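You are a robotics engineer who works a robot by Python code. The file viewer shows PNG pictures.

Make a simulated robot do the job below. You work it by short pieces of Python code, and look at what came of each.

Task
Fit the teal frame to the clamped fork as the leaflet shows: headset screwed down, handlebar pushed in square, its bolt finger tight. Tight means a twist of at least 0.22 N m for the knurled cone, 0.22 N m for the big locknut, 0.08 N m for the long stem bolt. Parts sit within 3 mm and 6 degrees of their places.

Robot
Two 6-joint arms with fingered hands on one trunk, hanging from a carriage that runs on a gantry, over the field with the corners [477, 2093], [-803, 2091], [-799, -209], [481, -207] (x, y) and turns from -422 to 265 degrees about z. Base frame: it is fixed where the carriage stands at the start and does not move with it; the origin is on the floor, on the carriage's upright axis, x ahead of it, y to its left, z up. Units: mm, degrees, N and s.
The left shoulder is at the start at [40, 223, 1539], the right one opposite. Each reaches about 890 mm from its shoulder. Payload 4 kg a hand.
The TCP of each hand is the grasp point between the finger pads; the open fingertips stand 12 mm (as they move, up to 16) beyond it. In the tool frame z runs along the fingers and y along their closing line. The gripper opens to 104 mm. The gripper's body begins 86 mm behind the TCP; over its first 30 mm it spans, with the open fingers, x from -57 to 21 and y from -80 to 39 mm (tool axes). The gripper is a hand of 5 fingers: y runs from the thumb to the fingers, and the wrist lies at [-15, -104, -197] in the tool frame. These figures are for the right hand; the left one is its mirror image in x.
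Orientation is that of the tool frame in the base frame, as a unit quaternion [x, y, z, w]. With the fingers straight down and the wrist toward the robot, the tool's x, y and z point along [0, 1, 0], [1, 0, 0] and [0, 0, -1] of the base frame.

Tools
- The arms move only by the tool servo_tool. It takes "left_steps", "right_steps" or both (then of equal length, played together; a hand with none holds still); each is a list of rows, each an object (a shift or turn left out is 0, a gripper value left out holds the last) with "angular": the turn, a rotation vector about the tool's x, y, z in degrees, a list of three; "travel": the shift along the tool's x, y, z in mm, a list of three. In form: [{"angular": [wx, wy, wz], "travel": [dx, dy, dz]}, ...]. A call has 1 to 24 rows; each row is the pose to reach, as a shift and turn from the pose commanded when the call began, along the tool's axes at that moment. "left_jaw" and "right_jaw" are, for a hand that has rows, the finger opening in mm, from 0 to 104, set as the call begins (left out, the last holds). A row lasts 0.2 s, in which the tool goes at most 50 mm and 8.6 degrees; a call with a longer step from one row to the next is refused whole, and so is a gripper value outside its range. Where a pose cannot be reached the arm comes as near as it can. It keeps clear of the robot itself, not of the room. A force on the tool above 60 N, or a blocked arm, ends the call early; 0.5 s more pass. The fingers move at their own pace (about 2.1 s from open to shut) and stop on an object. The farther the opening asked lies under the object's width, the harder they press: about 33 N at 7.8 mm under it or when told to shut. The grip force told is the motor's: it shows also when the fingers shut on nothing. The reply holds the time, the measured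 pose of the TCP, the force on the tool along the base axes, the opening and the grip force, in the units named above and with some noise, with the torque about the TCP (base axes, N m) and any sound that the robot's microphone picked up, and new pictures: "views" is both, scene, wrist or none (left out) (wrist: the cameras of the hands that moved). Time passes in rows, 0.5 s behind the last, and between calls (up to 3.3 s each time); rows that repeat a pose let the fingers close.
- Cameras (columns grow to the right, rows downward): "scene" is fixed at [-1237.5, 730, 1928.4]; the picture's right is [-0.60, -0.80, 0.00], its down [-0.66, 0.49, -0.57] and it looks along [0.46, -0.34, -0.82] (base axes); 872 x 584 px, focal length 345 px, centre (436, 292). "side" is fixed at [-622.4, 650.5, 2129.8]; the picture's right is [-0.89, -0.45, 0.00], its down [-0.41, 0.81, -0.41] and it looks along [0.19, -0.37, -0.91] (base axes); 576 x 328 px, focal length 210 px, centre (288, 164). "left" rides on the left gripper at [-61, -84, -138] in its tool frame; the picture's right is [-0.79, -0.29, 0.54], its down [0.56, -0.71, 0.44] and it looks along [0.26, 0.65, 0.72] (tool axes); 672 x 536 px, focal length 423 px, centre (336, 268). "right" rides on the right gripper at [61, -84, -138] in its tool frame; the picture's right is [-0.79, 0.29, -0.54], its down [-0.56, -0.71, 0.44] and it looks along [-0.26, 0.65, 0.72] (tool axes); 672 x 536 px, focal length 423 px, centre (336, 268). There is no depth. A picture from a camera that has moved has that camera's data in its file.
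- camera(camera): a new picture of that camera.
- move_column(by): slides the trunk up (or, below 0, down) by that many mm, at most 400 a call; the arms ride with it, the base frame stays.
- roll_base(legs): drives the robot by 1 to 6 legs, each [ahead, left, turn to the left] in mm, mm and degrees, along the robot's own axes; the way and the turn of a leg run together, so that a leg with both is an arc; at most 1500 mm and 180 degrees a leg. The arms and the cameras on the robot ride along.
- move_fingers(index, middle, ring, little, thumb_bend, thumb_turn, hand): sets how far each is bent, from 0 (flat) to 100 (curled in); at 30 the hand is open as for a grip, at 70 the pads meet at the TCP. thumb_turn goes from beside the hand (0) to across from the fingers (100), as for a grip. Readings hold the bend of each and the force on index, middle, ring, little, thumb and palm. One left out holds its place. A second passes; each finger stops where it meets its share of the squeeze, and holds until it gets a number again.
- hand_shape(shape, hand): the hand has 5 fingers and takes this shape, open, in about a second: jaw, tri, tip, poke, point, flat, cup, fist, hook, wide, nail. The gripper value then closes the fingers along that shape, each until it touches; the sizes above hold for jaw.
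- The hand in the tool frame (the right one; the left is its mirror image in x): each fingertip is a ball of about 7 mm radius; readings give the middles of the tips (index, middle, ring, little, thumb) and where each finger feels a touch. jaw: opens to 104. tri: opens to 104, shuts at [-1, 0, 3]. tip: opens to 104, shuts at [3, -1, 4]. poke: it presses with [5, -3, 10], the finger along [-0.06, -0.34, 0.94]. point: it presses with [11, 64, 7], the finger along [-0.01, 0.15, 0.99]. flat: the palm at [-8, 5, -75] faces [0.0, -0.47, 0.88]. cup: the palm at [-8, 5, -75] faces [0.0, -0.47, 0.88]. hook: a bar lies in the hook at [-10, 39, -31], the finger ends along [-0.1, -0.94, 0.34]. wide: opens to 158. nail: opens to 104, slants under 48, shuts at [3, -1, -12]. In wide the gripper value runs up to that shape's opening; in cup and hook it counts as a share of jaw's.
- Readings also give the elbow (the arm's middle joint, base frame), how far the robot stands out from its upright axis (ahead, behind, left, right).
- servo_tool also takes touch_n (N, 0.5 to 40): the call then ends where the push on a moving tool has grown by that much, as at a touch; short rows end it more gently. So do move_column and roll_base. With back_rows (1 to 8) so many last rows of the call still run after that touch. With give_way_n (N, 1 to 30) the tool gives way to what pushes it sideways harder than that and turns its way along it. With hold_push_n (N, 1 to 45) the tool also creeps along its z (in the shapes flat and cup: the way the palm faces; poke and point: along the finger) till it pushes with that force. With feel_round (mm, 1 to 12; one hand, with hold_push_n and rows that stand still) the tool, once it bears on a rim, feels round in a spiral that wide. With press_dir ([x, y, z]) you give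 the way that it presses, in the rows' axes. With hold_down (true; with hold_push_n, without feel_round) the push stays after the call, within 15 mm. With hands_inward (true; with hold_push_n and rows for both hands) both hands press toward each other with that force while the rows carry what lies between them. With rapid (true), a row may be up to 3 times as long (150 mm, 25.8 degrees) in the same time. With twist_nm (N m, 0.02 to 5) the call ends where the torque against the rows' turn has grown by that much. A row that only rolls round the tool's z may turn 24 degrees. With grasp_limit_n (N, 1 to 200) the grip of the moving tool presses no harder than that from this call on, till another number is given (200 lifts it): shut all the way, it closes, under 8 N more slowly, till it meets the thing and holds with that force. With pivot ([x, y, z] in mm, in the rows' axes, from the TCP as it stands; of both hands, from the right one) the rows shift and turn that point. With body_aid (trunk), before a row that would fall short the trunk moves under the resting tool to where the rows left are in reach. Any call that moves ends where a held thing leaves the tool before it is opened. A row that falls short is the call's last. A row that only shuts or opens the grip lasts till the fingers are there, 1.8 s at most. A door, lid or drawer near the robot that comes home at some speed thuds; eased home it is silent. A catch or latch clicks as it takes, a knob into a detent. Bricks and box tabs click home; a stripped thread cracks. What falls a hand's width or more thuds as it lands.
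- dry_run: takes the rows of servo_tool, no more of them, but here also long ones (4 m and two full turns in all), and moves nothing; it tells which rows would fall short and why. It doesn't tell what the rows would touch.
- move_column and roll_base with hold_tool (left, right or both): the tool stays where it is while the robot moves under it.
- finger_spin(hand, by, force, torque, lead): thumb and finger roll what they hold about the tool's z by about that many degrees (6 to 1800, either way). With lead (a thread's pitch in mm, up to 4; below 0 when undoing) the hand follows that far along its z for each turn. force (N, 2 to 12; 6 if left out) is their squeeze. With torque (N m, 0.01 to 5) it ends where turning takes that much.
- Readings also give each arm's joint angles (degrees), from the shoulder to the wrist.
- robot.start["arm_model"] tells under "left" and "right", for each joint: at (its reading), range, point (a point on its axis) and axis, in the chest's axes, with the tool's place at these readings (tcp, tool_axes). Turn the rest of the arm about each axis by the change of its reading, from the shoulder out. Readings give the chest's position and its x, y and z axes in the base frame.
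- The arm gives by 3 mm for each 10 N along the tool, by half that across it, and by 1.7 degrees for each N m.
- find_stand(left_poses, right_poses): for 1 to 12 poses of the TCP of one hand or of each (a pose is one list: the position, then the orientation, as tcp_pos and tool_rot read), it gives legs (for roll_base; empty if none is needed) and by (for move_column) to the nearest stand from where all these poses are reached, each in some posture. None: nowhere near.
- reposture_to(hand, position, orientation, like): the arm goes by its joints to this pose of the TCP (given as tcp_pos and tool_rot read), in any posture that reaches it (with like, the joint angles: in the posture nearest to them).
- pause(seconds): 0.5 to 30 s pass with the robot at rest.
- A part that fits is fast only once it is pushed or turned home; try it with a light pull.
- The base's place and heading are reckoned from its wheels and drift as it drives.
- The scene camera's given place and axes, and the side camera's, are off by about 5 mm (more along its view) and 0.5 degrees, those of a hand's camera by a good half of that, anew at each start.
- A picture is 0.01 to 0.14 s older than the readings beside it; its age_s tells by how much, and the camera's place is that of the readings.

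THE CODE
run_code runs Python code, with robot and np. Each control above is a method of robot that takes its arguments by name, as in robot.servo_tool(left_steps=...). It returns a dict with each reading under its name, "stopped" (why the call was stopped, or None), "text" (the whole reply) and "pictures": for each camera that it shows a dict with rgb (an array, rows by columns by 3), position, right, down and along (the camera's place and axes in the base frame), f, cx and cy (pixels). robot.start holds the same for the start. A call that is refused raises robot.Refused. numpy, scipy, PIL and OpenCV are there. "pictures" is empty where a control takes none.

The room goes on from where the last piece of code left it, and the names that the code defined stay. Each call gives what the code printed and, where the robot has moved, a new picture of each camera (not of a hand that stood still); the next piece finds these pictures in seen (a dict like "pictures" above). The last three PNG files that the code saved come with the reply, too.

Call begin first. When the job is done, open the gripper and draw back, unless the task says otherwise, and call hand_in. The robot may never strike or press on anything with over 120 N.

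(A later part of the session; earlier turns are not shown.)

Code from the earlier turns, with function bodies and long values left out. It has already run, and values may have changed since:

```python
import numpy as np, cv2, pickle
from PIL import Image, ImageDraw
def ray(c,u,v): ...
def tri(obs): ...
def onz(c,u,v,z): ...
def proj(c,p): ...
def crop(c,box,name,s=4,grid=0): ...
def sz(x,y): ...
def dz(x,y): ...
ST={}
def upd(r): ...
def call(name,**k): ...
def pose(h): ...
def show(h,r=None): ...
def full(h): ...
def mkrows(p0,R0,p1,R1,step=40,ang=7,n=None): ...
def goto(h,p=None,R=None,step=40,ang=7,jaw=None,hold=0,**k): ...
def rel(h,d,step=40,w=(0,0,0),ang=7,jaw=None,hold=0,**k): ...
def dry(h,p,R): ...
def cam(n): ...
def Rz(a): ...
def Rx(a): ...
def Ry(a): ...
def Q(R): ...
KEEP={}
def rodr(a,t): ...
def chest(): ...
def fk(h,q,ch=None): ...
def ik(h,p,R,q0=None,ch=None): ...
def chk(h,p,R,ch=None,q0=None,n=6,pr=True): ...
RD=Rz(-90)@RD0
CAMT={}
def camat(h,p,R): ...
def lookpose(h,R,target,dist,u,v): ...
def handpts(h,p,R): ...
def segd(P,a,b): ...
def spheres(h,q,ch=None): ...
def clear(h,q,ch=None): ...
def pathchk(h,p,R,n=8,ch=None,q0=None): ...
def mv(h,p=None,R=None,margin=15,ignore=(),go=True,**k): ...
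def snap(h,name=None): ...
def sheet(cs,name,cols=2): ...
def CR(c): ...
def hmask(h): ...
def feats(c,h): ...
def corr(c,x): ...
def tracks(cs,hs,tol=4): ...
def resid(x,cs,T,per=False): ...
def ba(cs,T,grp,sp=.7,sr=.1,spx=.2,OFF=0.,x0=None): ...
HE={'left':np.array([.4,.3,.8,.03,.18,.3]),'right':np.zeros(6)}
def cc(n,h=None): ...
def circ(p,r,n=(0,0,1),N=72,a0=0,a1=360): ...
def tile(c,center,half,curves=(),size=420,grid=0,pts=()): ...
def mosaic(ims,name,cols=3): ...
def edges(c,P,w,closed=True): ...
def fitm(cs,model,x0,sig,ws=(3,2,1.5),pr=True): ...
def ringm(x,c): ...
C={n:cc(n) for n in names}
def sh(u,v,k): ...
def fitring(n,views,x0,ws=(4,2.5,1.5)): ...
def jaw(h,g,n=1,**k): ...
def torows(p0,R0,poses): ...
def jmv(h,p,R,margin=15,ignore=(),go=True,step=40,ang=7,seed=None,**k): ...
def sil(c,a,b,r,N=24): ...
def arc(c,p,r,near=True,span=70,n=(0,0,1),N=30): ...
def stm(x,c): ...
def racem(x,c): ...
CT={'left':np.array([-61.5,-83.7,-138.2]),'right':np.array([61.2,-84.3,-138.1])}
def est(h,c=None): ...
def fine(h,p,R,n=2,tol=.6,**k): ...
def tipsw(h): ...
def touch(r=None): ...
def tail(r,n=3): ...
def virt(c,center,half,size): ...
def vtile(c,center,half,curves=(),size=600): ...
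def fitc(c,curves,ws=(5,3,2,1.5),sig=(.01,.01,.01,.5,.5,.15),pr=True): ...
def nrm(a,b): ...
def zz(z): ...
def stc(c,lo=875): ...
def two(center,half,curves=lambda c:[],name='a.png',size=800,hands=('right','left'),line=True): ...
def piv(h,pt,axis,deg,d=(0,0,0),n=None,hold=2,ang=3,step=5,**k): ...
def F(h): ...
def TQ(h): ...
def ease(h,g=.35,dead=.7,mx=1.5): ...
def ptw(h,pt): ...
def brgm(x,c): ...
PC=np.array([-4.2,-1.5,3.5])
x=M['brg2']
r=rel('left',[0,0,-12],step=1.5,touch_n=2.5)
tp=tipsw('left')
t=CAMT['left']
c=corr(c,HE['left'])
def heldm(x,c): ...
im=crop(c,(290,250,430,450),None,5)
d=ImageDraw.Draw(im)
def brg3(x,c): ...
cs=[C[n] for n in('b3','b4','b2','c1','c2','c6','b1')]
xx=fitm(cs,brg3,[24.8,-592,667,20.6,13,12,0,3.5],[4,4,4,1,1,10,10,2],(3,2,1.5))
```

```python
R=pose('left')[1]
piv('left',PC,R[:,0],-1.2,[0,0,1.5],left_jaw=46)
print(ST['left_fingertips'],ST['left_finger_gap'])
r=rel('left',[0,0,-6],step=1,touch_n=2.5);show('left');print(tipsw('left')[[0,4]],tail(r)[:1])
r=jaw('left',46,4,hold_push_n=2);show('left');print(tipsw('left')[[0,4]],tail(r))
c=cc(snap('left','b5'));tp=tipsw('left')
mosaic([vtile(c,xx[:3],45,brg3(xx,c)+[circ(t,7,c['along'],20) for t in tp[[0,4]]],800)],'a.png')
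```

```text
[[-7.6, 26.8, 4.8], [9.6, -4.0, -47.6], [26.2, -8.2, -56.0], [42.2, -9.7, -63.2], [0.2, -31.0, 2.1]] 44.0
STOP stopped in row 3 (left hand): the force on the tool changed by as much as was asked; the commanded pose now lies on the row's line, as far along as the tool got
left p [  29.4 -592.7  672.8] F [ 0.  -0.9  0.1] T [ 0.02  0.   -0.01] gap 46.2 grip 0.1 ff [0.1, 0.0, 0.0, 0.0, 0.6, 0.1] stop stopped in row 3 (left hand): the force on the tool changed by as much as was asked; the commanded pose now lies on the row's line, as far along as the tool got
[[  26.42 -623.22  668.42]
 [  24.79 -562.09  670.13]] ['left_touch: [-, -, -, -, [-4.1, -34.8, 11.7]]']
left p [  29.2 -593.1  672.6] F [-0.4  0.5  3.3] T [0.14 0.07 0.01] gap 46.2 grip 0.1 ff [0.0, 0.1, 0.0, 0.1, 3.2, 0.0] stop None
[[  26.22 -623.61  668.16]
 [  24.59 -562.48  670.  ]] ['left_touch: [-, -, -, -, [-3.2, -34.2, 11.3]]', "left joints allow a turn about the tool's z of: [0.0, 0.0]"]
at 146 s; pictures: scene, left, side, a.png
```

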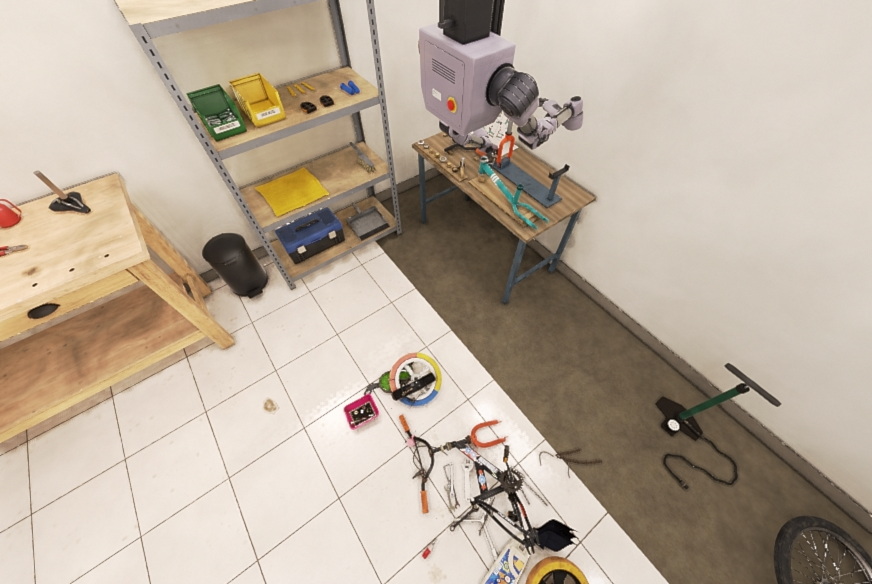

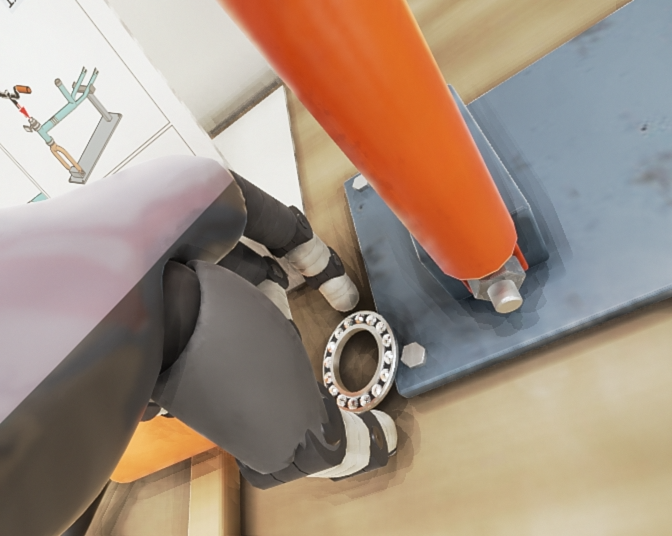

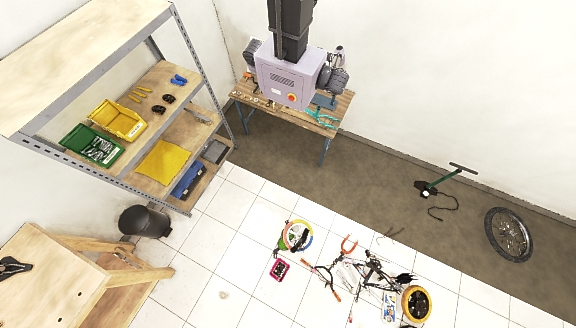

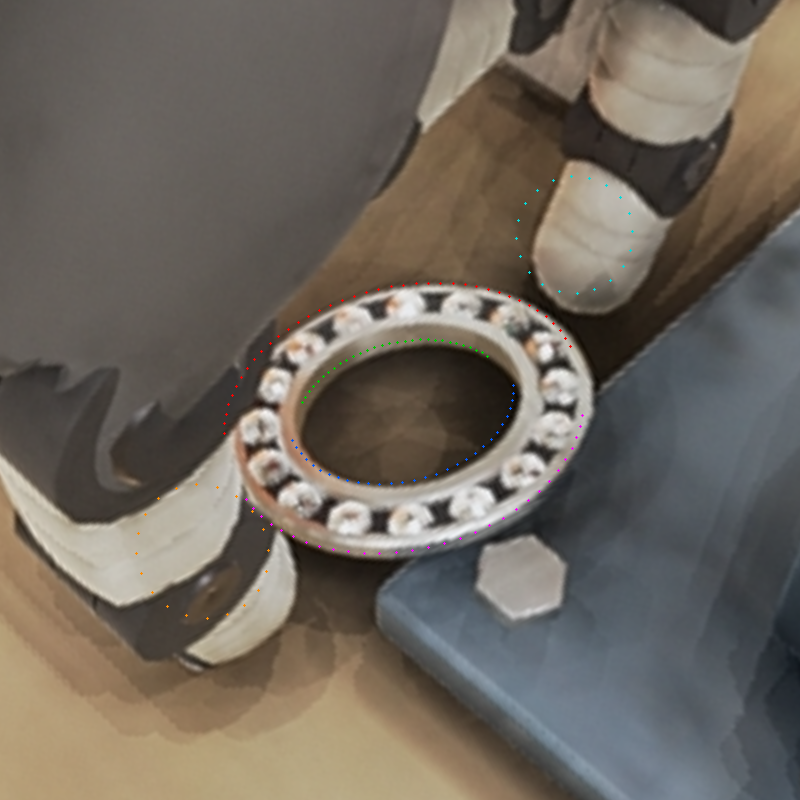

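```python
r=jaw('left',20,4,hold_push_n=2,grasp_limit_n=6);show('left');print(tail(r),ST['left_fingertips'])
c1=cc(snap('left'))
r=rel('left',[0.5,0,8],step=2,hold=2);show('left');print(tail(r),ST['left_fingertips'])
c2=cc(snap('left'))
mosaic([vtile(c,ptw('left',PC)-[0,0,dz_],40,[],700) for c,dz_ in((c1,8),(c2,0))],'a.png')
```

```text
left p [  28.6 -592.2  673.1] F [-1.   0.6  3.3] T [0.09 0.05 0.04] gap 35.7 grip 6.0 ff [5.4, 0.1, 0.0, 0.1, 8.3, 0.0] stop None
['left_touch: [[-6.6, 18.9, 3.7], -, -, -, [-1.4, -23.1, 6.4]]', "left joints allow a turn about the tool's z of: [0.0, 0.0]"] [[-8.2, 23.9, 4.2], [9.7, -4.2, -55.9], [26.9, -5.5, -63.9], [42.0, -9.1, -68.6], [0.0, -25.7, 3.7]]
left p [  29.2 -592.6  679.7] F [ 0.1 -0.5 -0.1] T [0.   0.03 0.01] gap 35.9 grip 6.2 ff [5.3, 0.0, 0.0, 0.0, 5.2, 0.0] stop None
['left_touch: [[-6.1, 18.9, 4.4], -, -, -, [-1.0, -21.5, 3.4]]', "left joints allow a turn about the tool's z of: [0.0, 0.0]"] [[-8.1, 23.2, 3.6], [9.8, -2.8, -58.0], [26.8, -4.9, -65.1], [42.5, -8.2, -69.4], [1.7, -26.3, 2.9]]
at 150 s; pictures: scene, left, side, a.png
```

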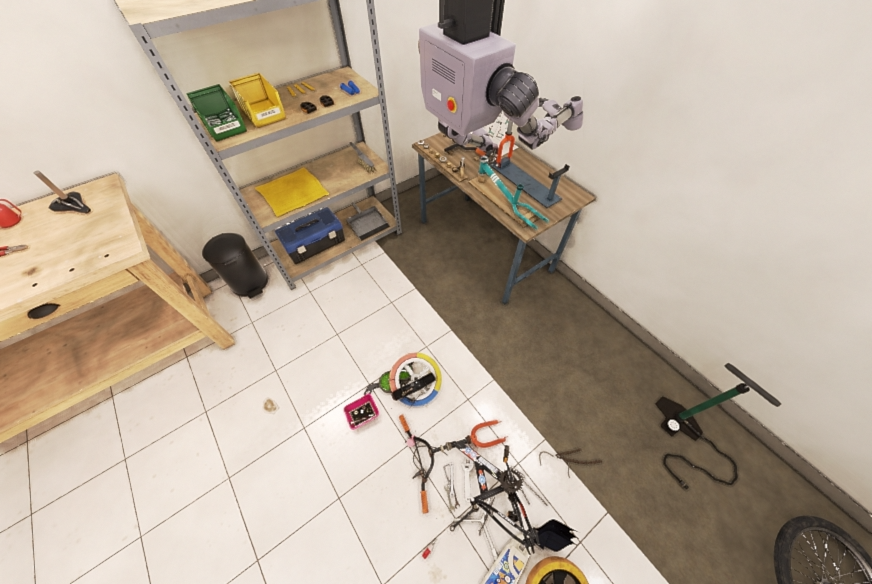

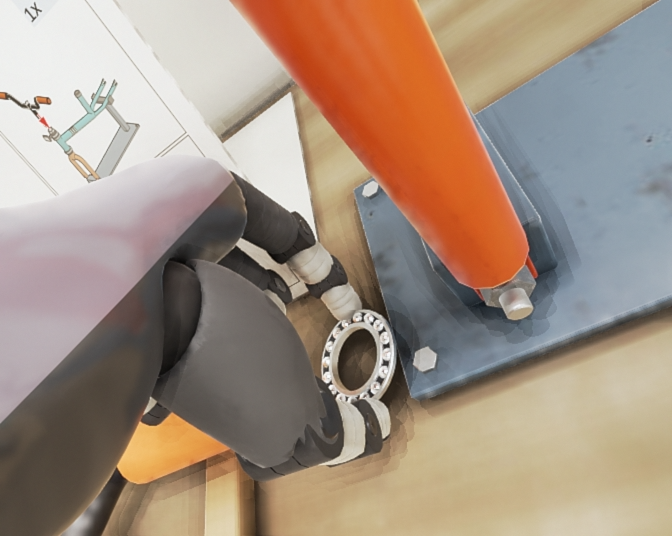

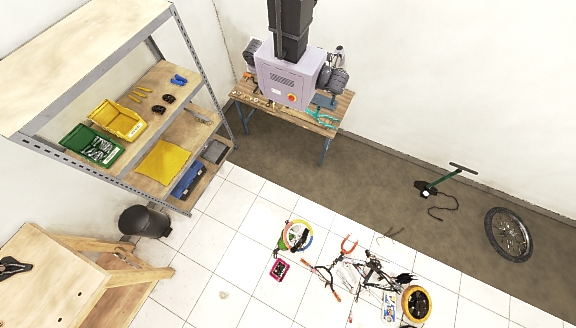

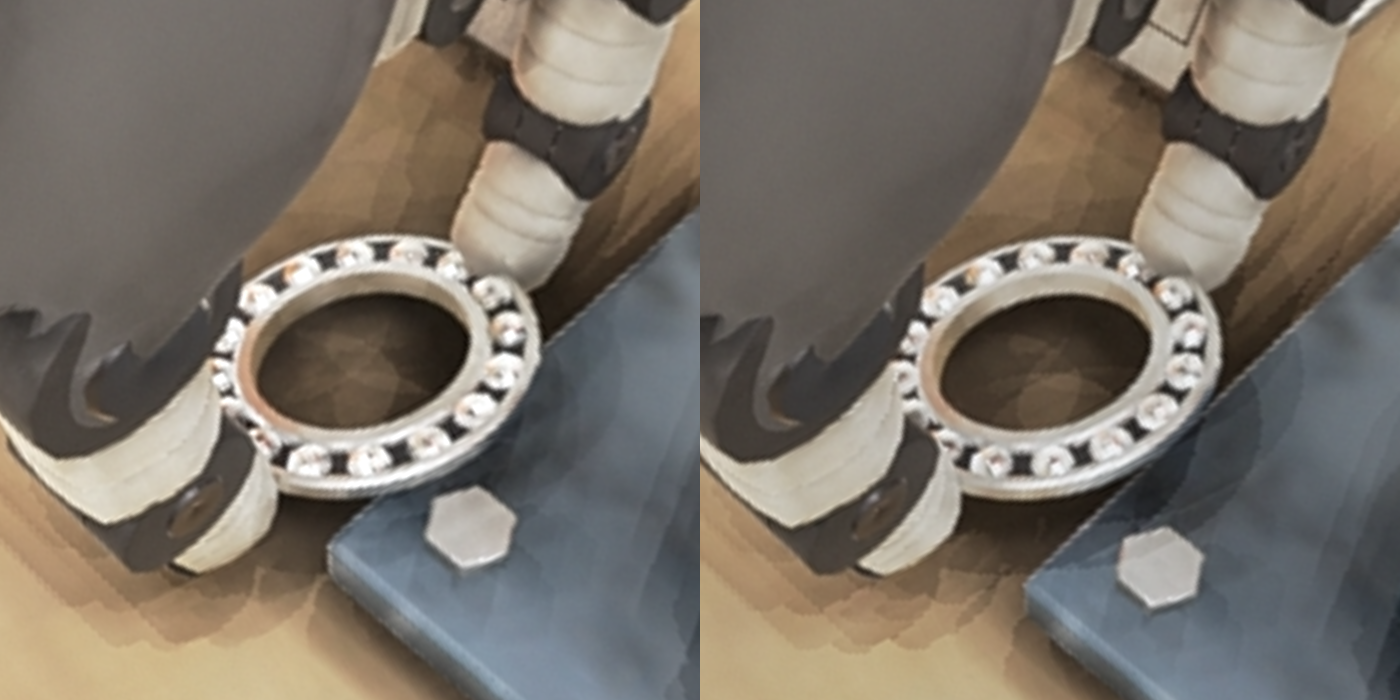

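```python
rel('left',[6,0,40],step=8)
mv('left',[60,-575,800],None,margin=5,step=20)
jmv('left',[70,-570,1040],Rz(-15)@RD,step=25)
show('left')
def toolcam(c,h='left'):
    c=dict(c);t=CAMT[h];c.update(position=CT[h],right=t['right'],down=t['down'],along=t['along']);c.pop('_g',None);return corr(c,HE[h])
def heldb(x,c,ro=20.35,ri=12.9,th=2.6):
    n=-nrm(x[3],x[4]);t=x[:3];b=t-n*th
    return [arc(c,t,ro,False,60,n=n,N=40),arc(c,t,ri,True,80,n=n),arc(c,b,ri,False,60,n=n),arc(c,b,ro,True,50,n=n)]
c=toolcam(snap('left','h1'))
xh=fitm([c],heldb,[-4,-1.3,3,-14,0],[3,3,3,8,8],(6,4,2,1.5))
im=crop(c,(290,280,430,430),None,6);d=ImageDraw.Draw(im)
for P in heldb(xh,c):
    for a_,b_ in (proj(c,P)+.5-[290,280])*6:d.ellipse([a_-1,b_-1,a_+1,b_+1],fill=(255,0,0))
im.save('a.png')
```

```text
mv left [  60. -575.  800.] q [ -2.   5.   0.  88.  -3. -49.  12.] ikerr 0.0 {'legA': (26, 5), 'bar': (44, 4)} 
left p [  73.2 -569.3 1039.7] F [ 0.4  1.7 -0.3] T [0.   0.02 0.02] gap 35.0 grip 5.7 ff [5.4, 0.0, 0.1, 0.0, 5.5, 0.1] stop None
fit [ -3.17  -0.59   5.1  -16.72  -3.68] res 0.24 129
at 155 s; pictures: scene, left, side, a.png
```

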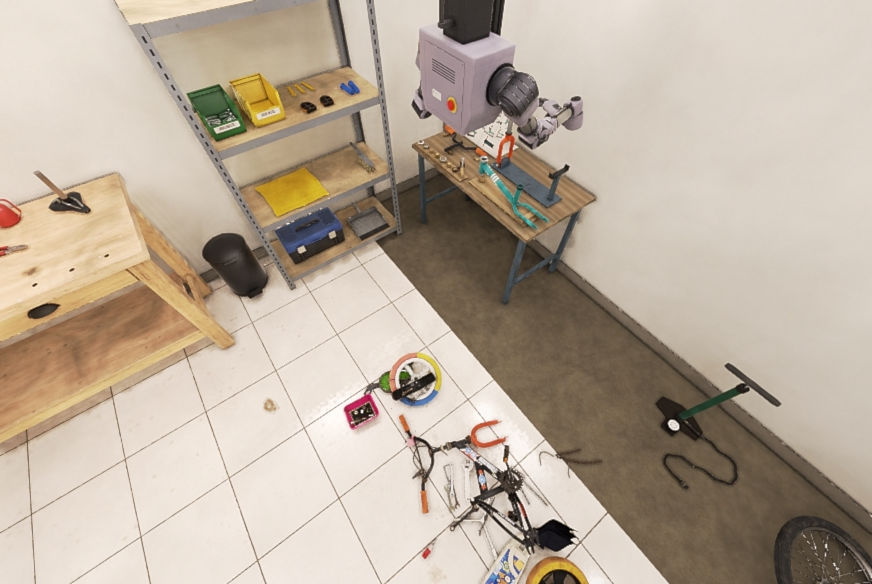

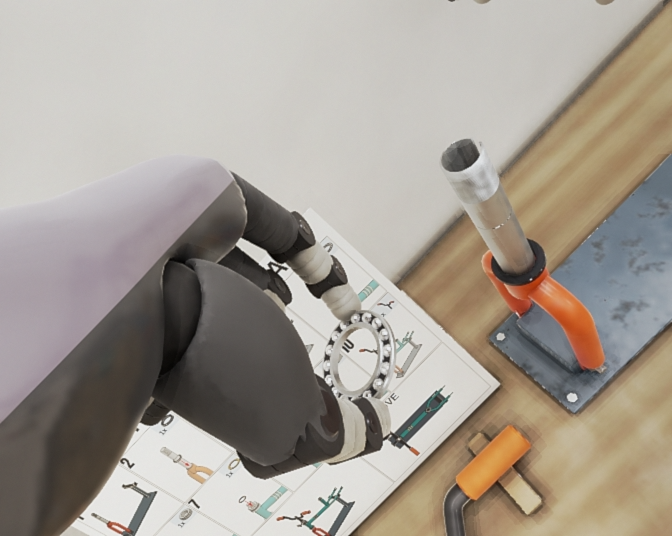

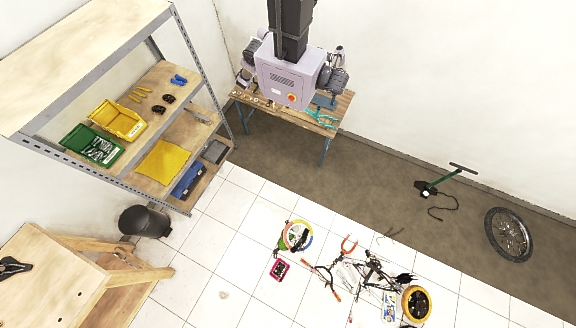

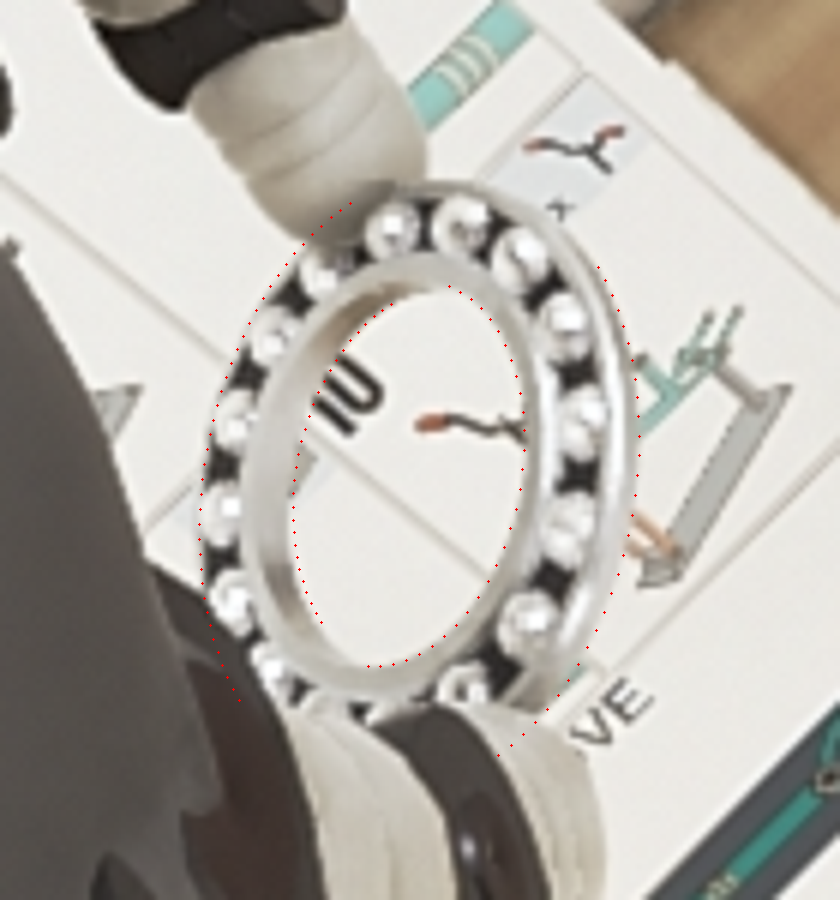

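```python
def align(a,b):
    a=np.array(a,float)/np.linalg.norm(a);b=np.array(b,float)/np.linalg.norm(b);v=np.cross(a,b)
    return rodr(v,np.degrees(np.arctan2(np.linalg.norm(v),a@b)))
STEER=np.array([-38.3,-632.0,999.0])
n=-nrm(xh[3],xh[4]);RC=xh[:3]-n*1.3
for yaw in(-25,-35,-45):
    RF=Rz(yaw)@RD@align(n,[0,0,-1]);mv('left',STEER+[0,0,22]-RF@RC,RF,go=False)
RF=Rz(-35)@RD@align(n,[0,0,-1])
print(tipsw('right'),camat('left',STEER+[0,0,22]-RF@RC,RF)['position'])
```

```text
mv left [ -37. -633. 1028.] q [ 13. -12.   0. 114.  -6. -84. -34.] ikerr 0.0 {'fork': (17, 0)} left hand would fall short: row 4 (row 4: the arm would meet the robot's body; short by 4.0 mm and 1.0 degrees; another posture of the arm reaches the last pose; with body_aid the robot looks for a place from which the rows are in reach)
mv left [ -37. -633. 1028.] q [ 13.  -7.   0. 115.   5. -87. -40.] ikerr 0.0 {'fork': (17, 0)} 
mv left [ -37. -633. 1028.] q [ 14.  -2.   0. 116.  16. -90. -45.] ikerr 0.0 {'fork': (17, 0)} 
[[-113.82 -674.85 1031.17]
 [-114.72 -694.95 1031.34]
 [-119.5  -716.61 1034.87]
 [-136.85 -738.72 1044.93]
 [-201.42 -677.7   954.11]] [ -64.56 -502.14 1137.6 ]
at 155 s; pictures: scene, side
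```

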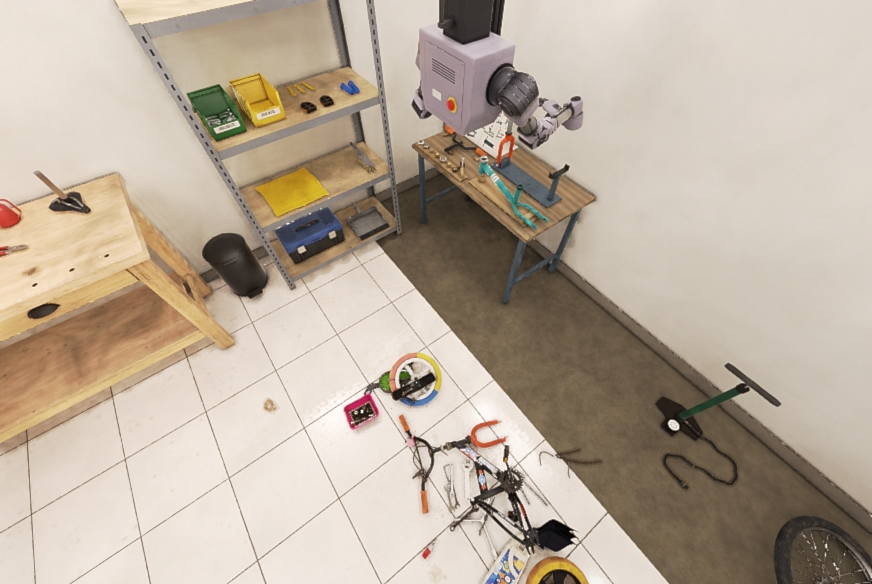

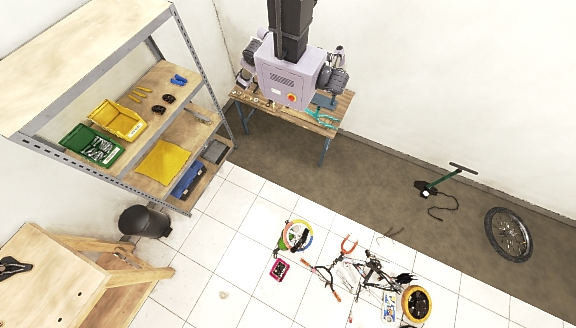

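```python
call('hand_shape',shape='fist',hand='right')
mv('left',STEER+[0,0,22]-RF@RC,RF,step=15)
fine('left',STEER+[0,0,10]-RF@RC,RF,touch_n=3);show('left')
a,b=two(zz(1000),40)
```

```text
mv left [ -37. -633. 1028.] q [ 13.  -7.   0. 115.   5. -87. -40.] ikerr 0.0 {'fork': (17, 0)} 
fine err [-0.48  1.84  0.69] [0.16 0.03 0.08]
left p [ -37.3 -632.  1017. ] F [ 0.9  0.  -0.7] T [ 0.02 -0.02 -0.03] gap 35.0 grip 6.1 ff [5.4, 0.1, 0.0, 0.1, 5.5, 0.0] stop None
right dir [-0.09 -1.    0.  ] dist 275.0
right dir [-0.98 -0.2   0.  ] dist 184.0
at 161 s; pictures: scene, right, left, side, a.png
```

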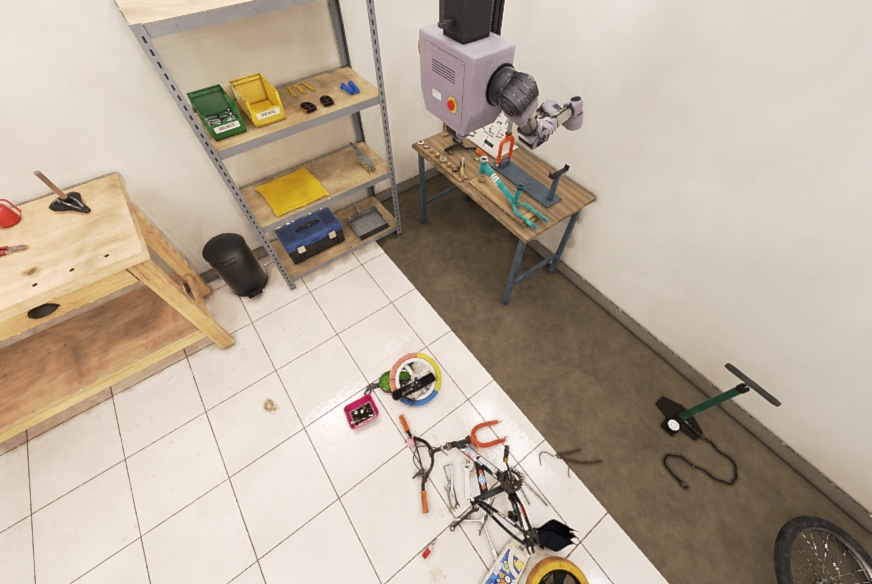

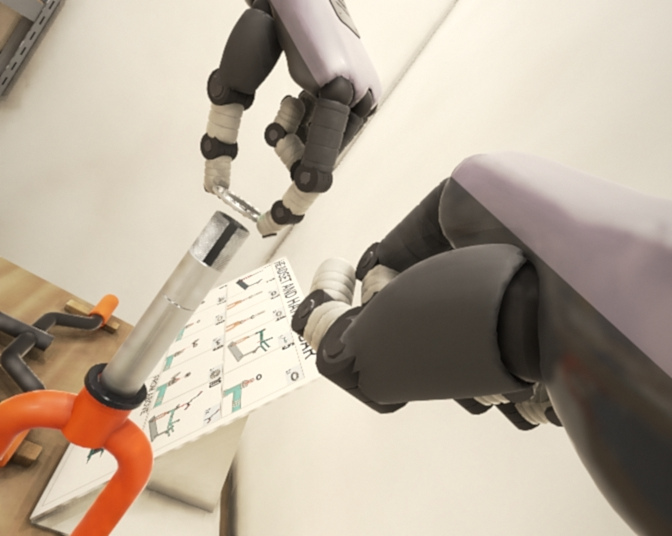

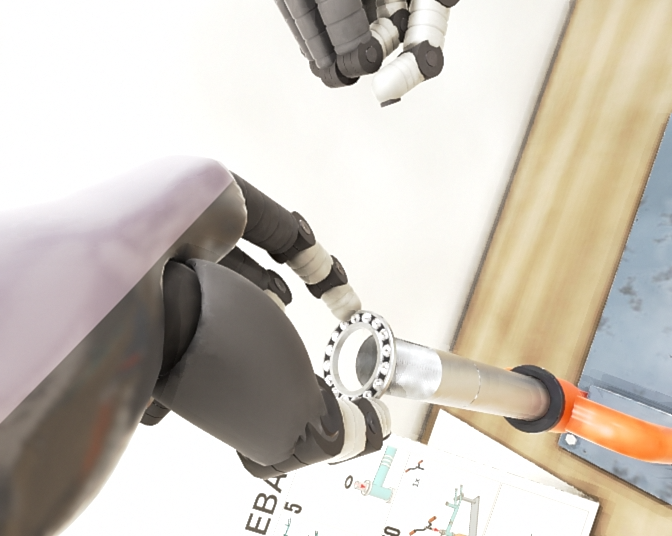

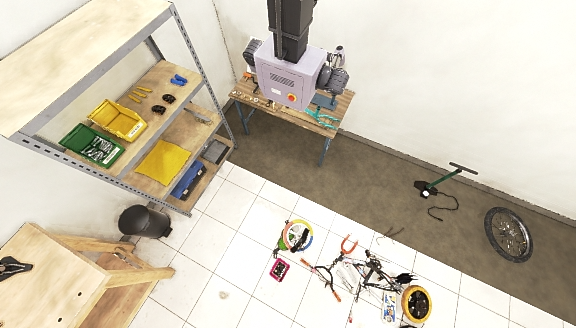

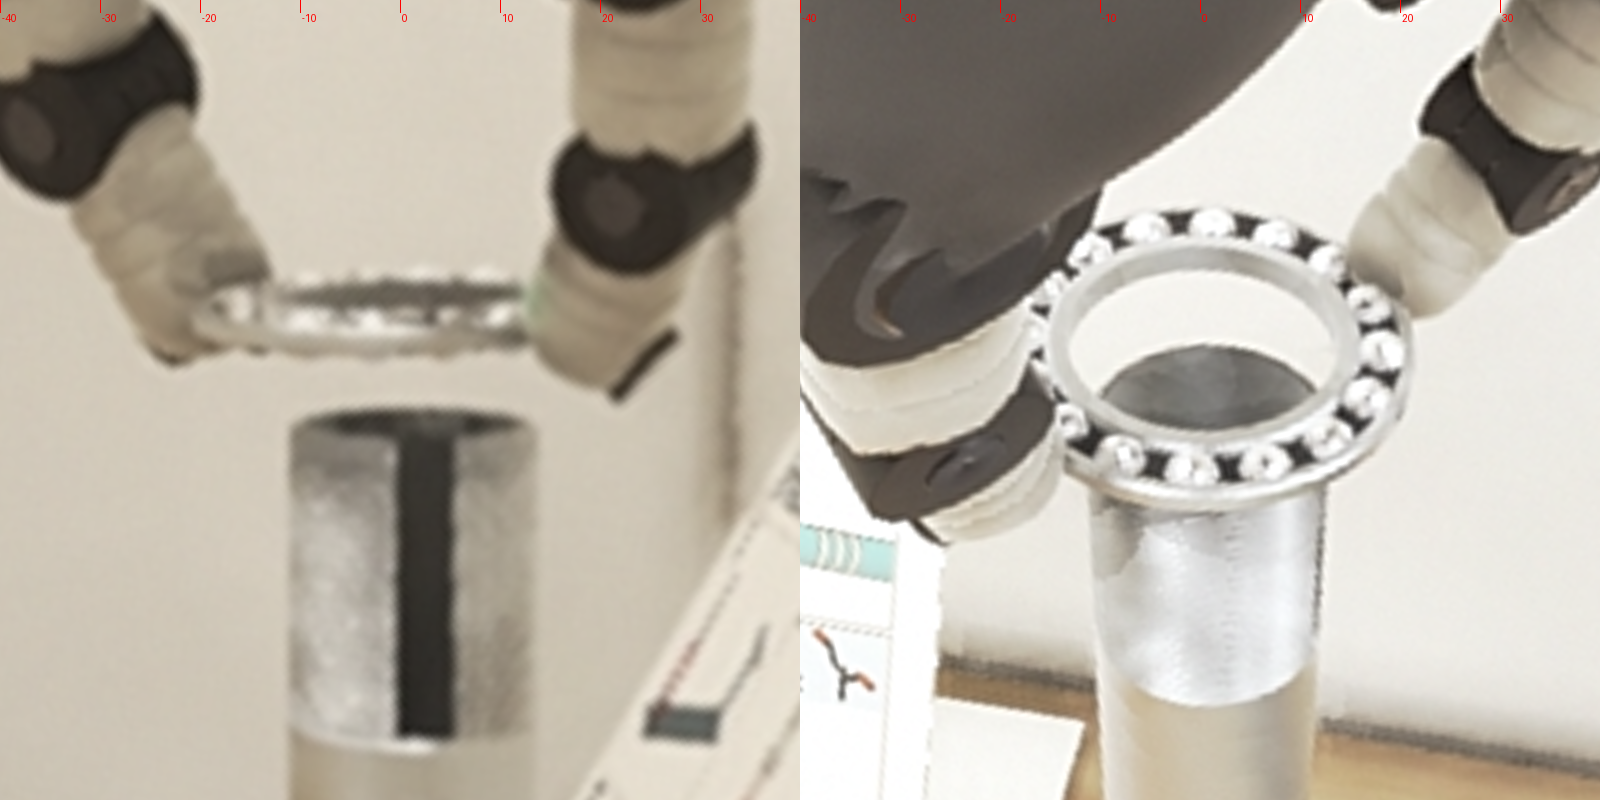

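```python
rel('left',[-.4,-1.6,-4],step=8,hold=1);show('left')
a,b=two(zz(1000),40)
```

```text
left p [ -37.6 -633.8 1010.8] F [ 0.3  0.6 -0.5] T [-0.03  0.01  0.02] gap 35.0 grip 5.8 ff [5.4, 0.0, 0.1, 0.0, 5.4, 0.1] stop None
right dir [-0.09 -1.    0.  ] dist 275.0
right dir [-0.98 -0.2   0.  ] dist 180.0
at 162 s; pictures: scene, left, side, a.png
```

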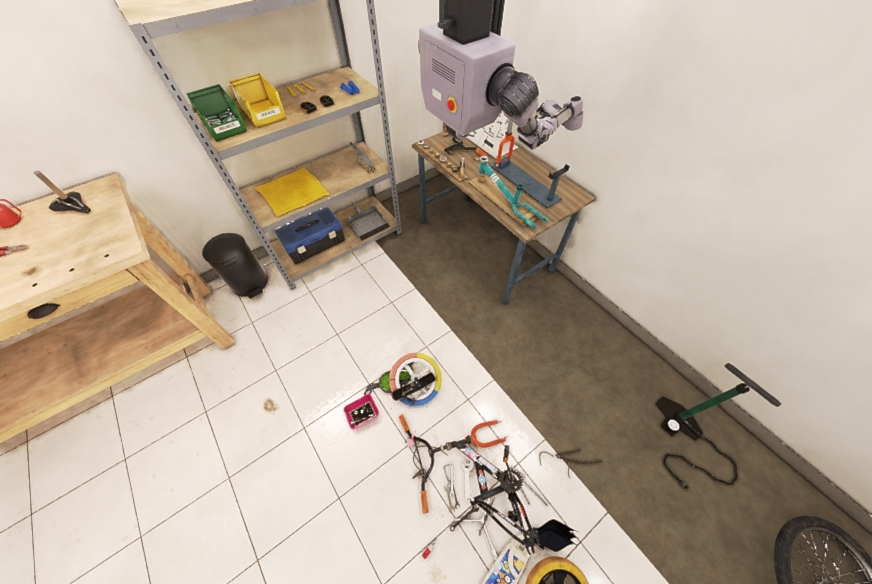

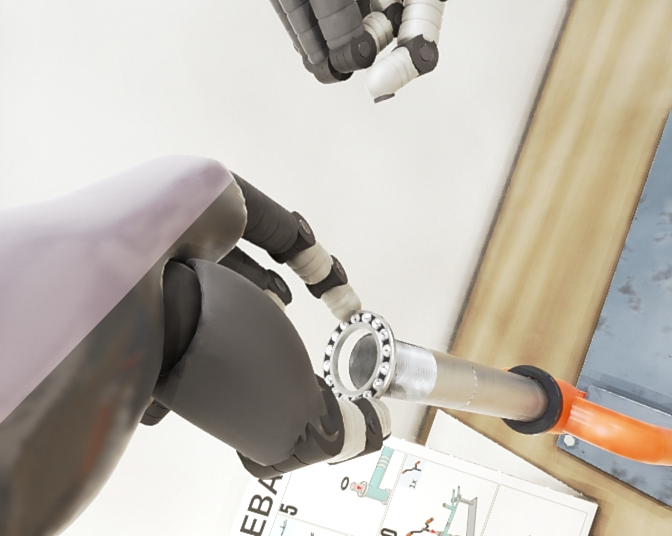

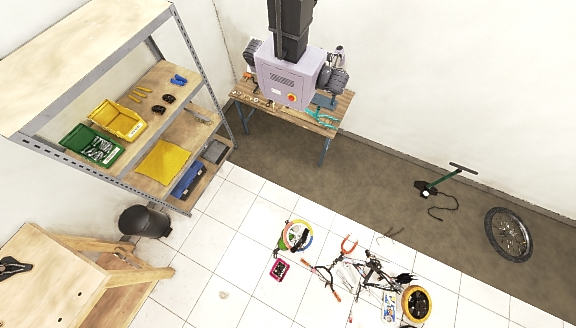

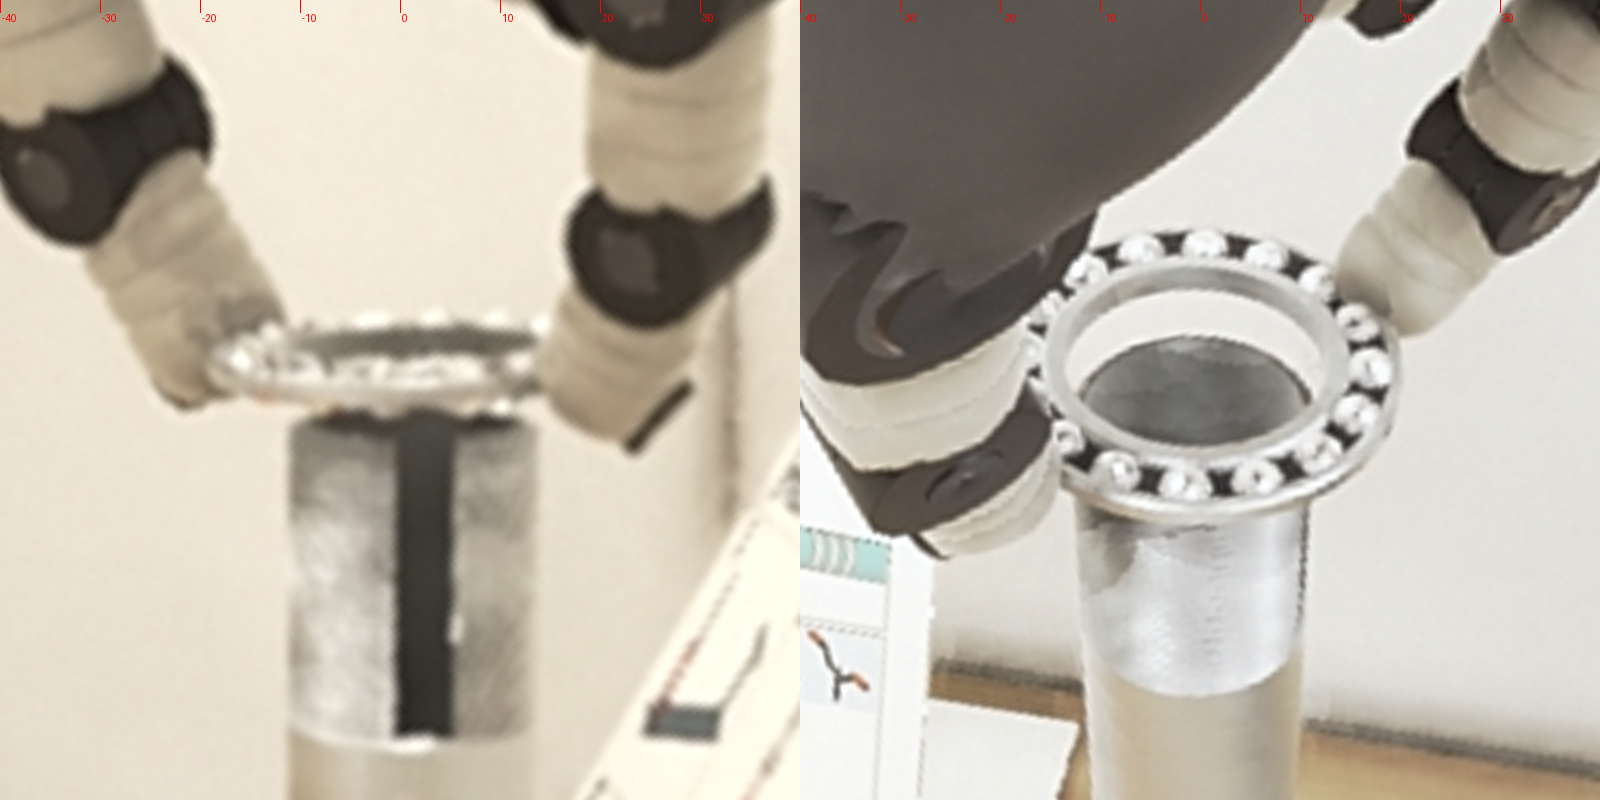

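```python
r=rel('left',[0,0,-18],step=1.5,touch_n=2.2);show('left');print(tail(r),ptw('left',RC))
a,b=two(zz(995),45)
```

```text
left p [ -38.2 -631.9  994.5] F [ 0.2 -0.3  0.5] T [-0.01 -0.01  0.01] gap 35.0 grip 5.8 ff [5.5, 0.0, 0.1, 0.0, 5.4, 0.0] stop None
['left_touch: [[-7.0, 19.0, 4.3], -, -, -, [-1.4, -19.5, 3.2]]', "left joints allow a turn about the tool's z of: [60.0, -10.0]"] [ -39.35 -630.78  987.38]
right dir [-0.09 -1.    0.  ] dist 276.0
right dir [-0.98 -0.2   0.  ] dist 172.0
at 165 s; pictures: scene, left, side, a.png
```

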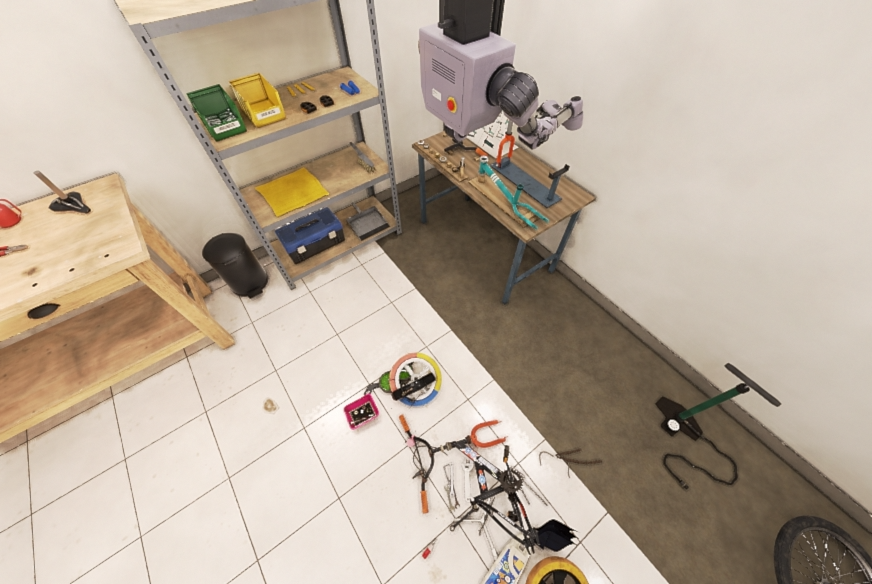

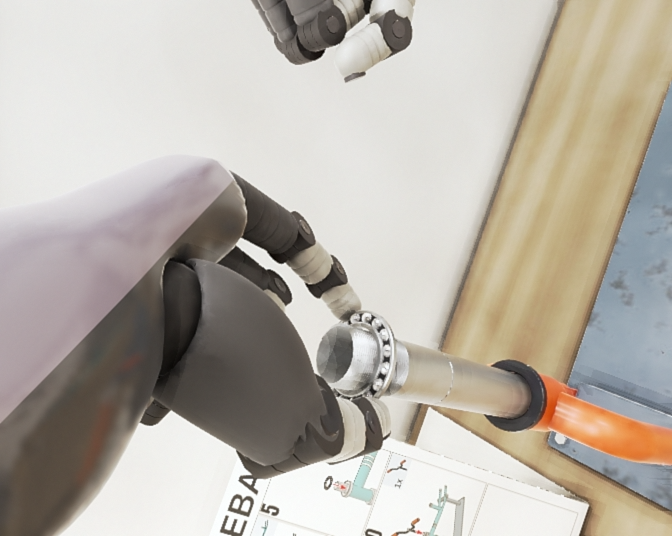

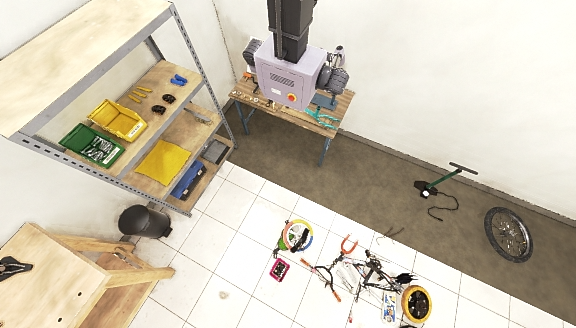

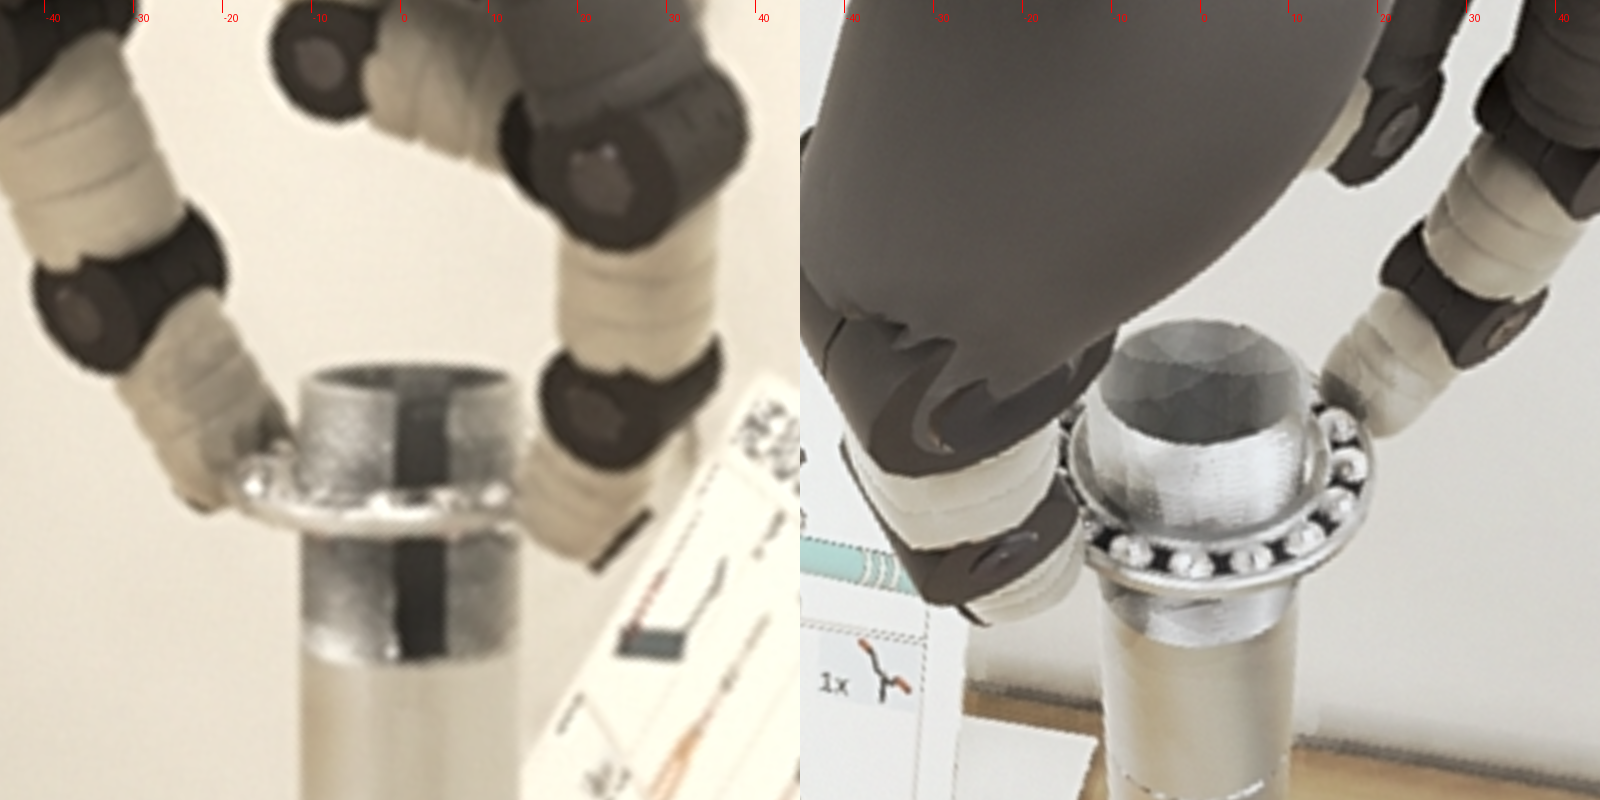

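```python
RC=np.array([-4.0,-0.6,5.0]);u=pose('left')[1]@np.array([-6.3,39.6,0.3]);u[2]=0
piv('left',RC,u,0,[0,0,-3])
ok=True
for dgr in [-7]*7+[-4,7]:
    r=piv('left',RC,u,dgr,ease('left'),touch_n=6);print(ptw('left',RC),F('left'),ST['left_finger forces'],ST['left_finger_gap'])
    if r['stopped']:ok=False;break
print(pose('left')[1][:,2])
a,b=two(zz(985),55)
```

```text
[ -39.83 -630.22  986.78] [-0.7  0.3  0.8] [5.7, 0.0, 0.1, 0.0, 5.5, 0.1] 36.0
[ -39.3  -631.37  985.19] [ 0.3 -0.3 -0.6] [5.6, 0.0, 0.1, 0.1, 5.5, 0.0] 36.1
[ -39.75 -631.38  985.28] [ 0.1  0.5 -0.7] [5.4, 0.0, 0.0, 0.0, 5.6, 0.0] 36.1
[ -39.6  -630.56  986.05] [-0.9 -0.1 -0.1] [5.7, 0.1, 0.0, 0.0, 5.4, 0.0] 36.3
[ -40.56 -631.88  985.35] [0.3 0.2 0. ] [4.9, 0.0, 0.0, 0.0, 5.2, 0.0] 33.9
[ -39.86 -631.9   984.37] [-0.2  1.1 -0.9] [5.0, 0.0, 0.1, 0.0, 5.4, 0.0] 33.8
[ -40.57 -630.89  985.89] [ 0.7 -0.6 -0.2] [5.2, 0.0, 0.0, 0.1, 5.1, 0.0] 33.8
[ -38.96 -631.29  986.21] [-0.9  0.4  0.5] [5.3, 0.1, 0.1, 0.0, 5.2, 0.0] 33.8
[ -40.39 -630.68  985.37] [ 0.1 -0.8  0.3] [5.4, 0.1, 0.0, 0.0, 5.1, 0.1] 33.5
[-0.36  0.32 -0.88]
right dir [-0.09 -1.    0.  ] dist 278.0
right dir [-0.68  0.74  0.  ] dist 175.0
at 176 s; pictures: scene, left, side, a.png
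```

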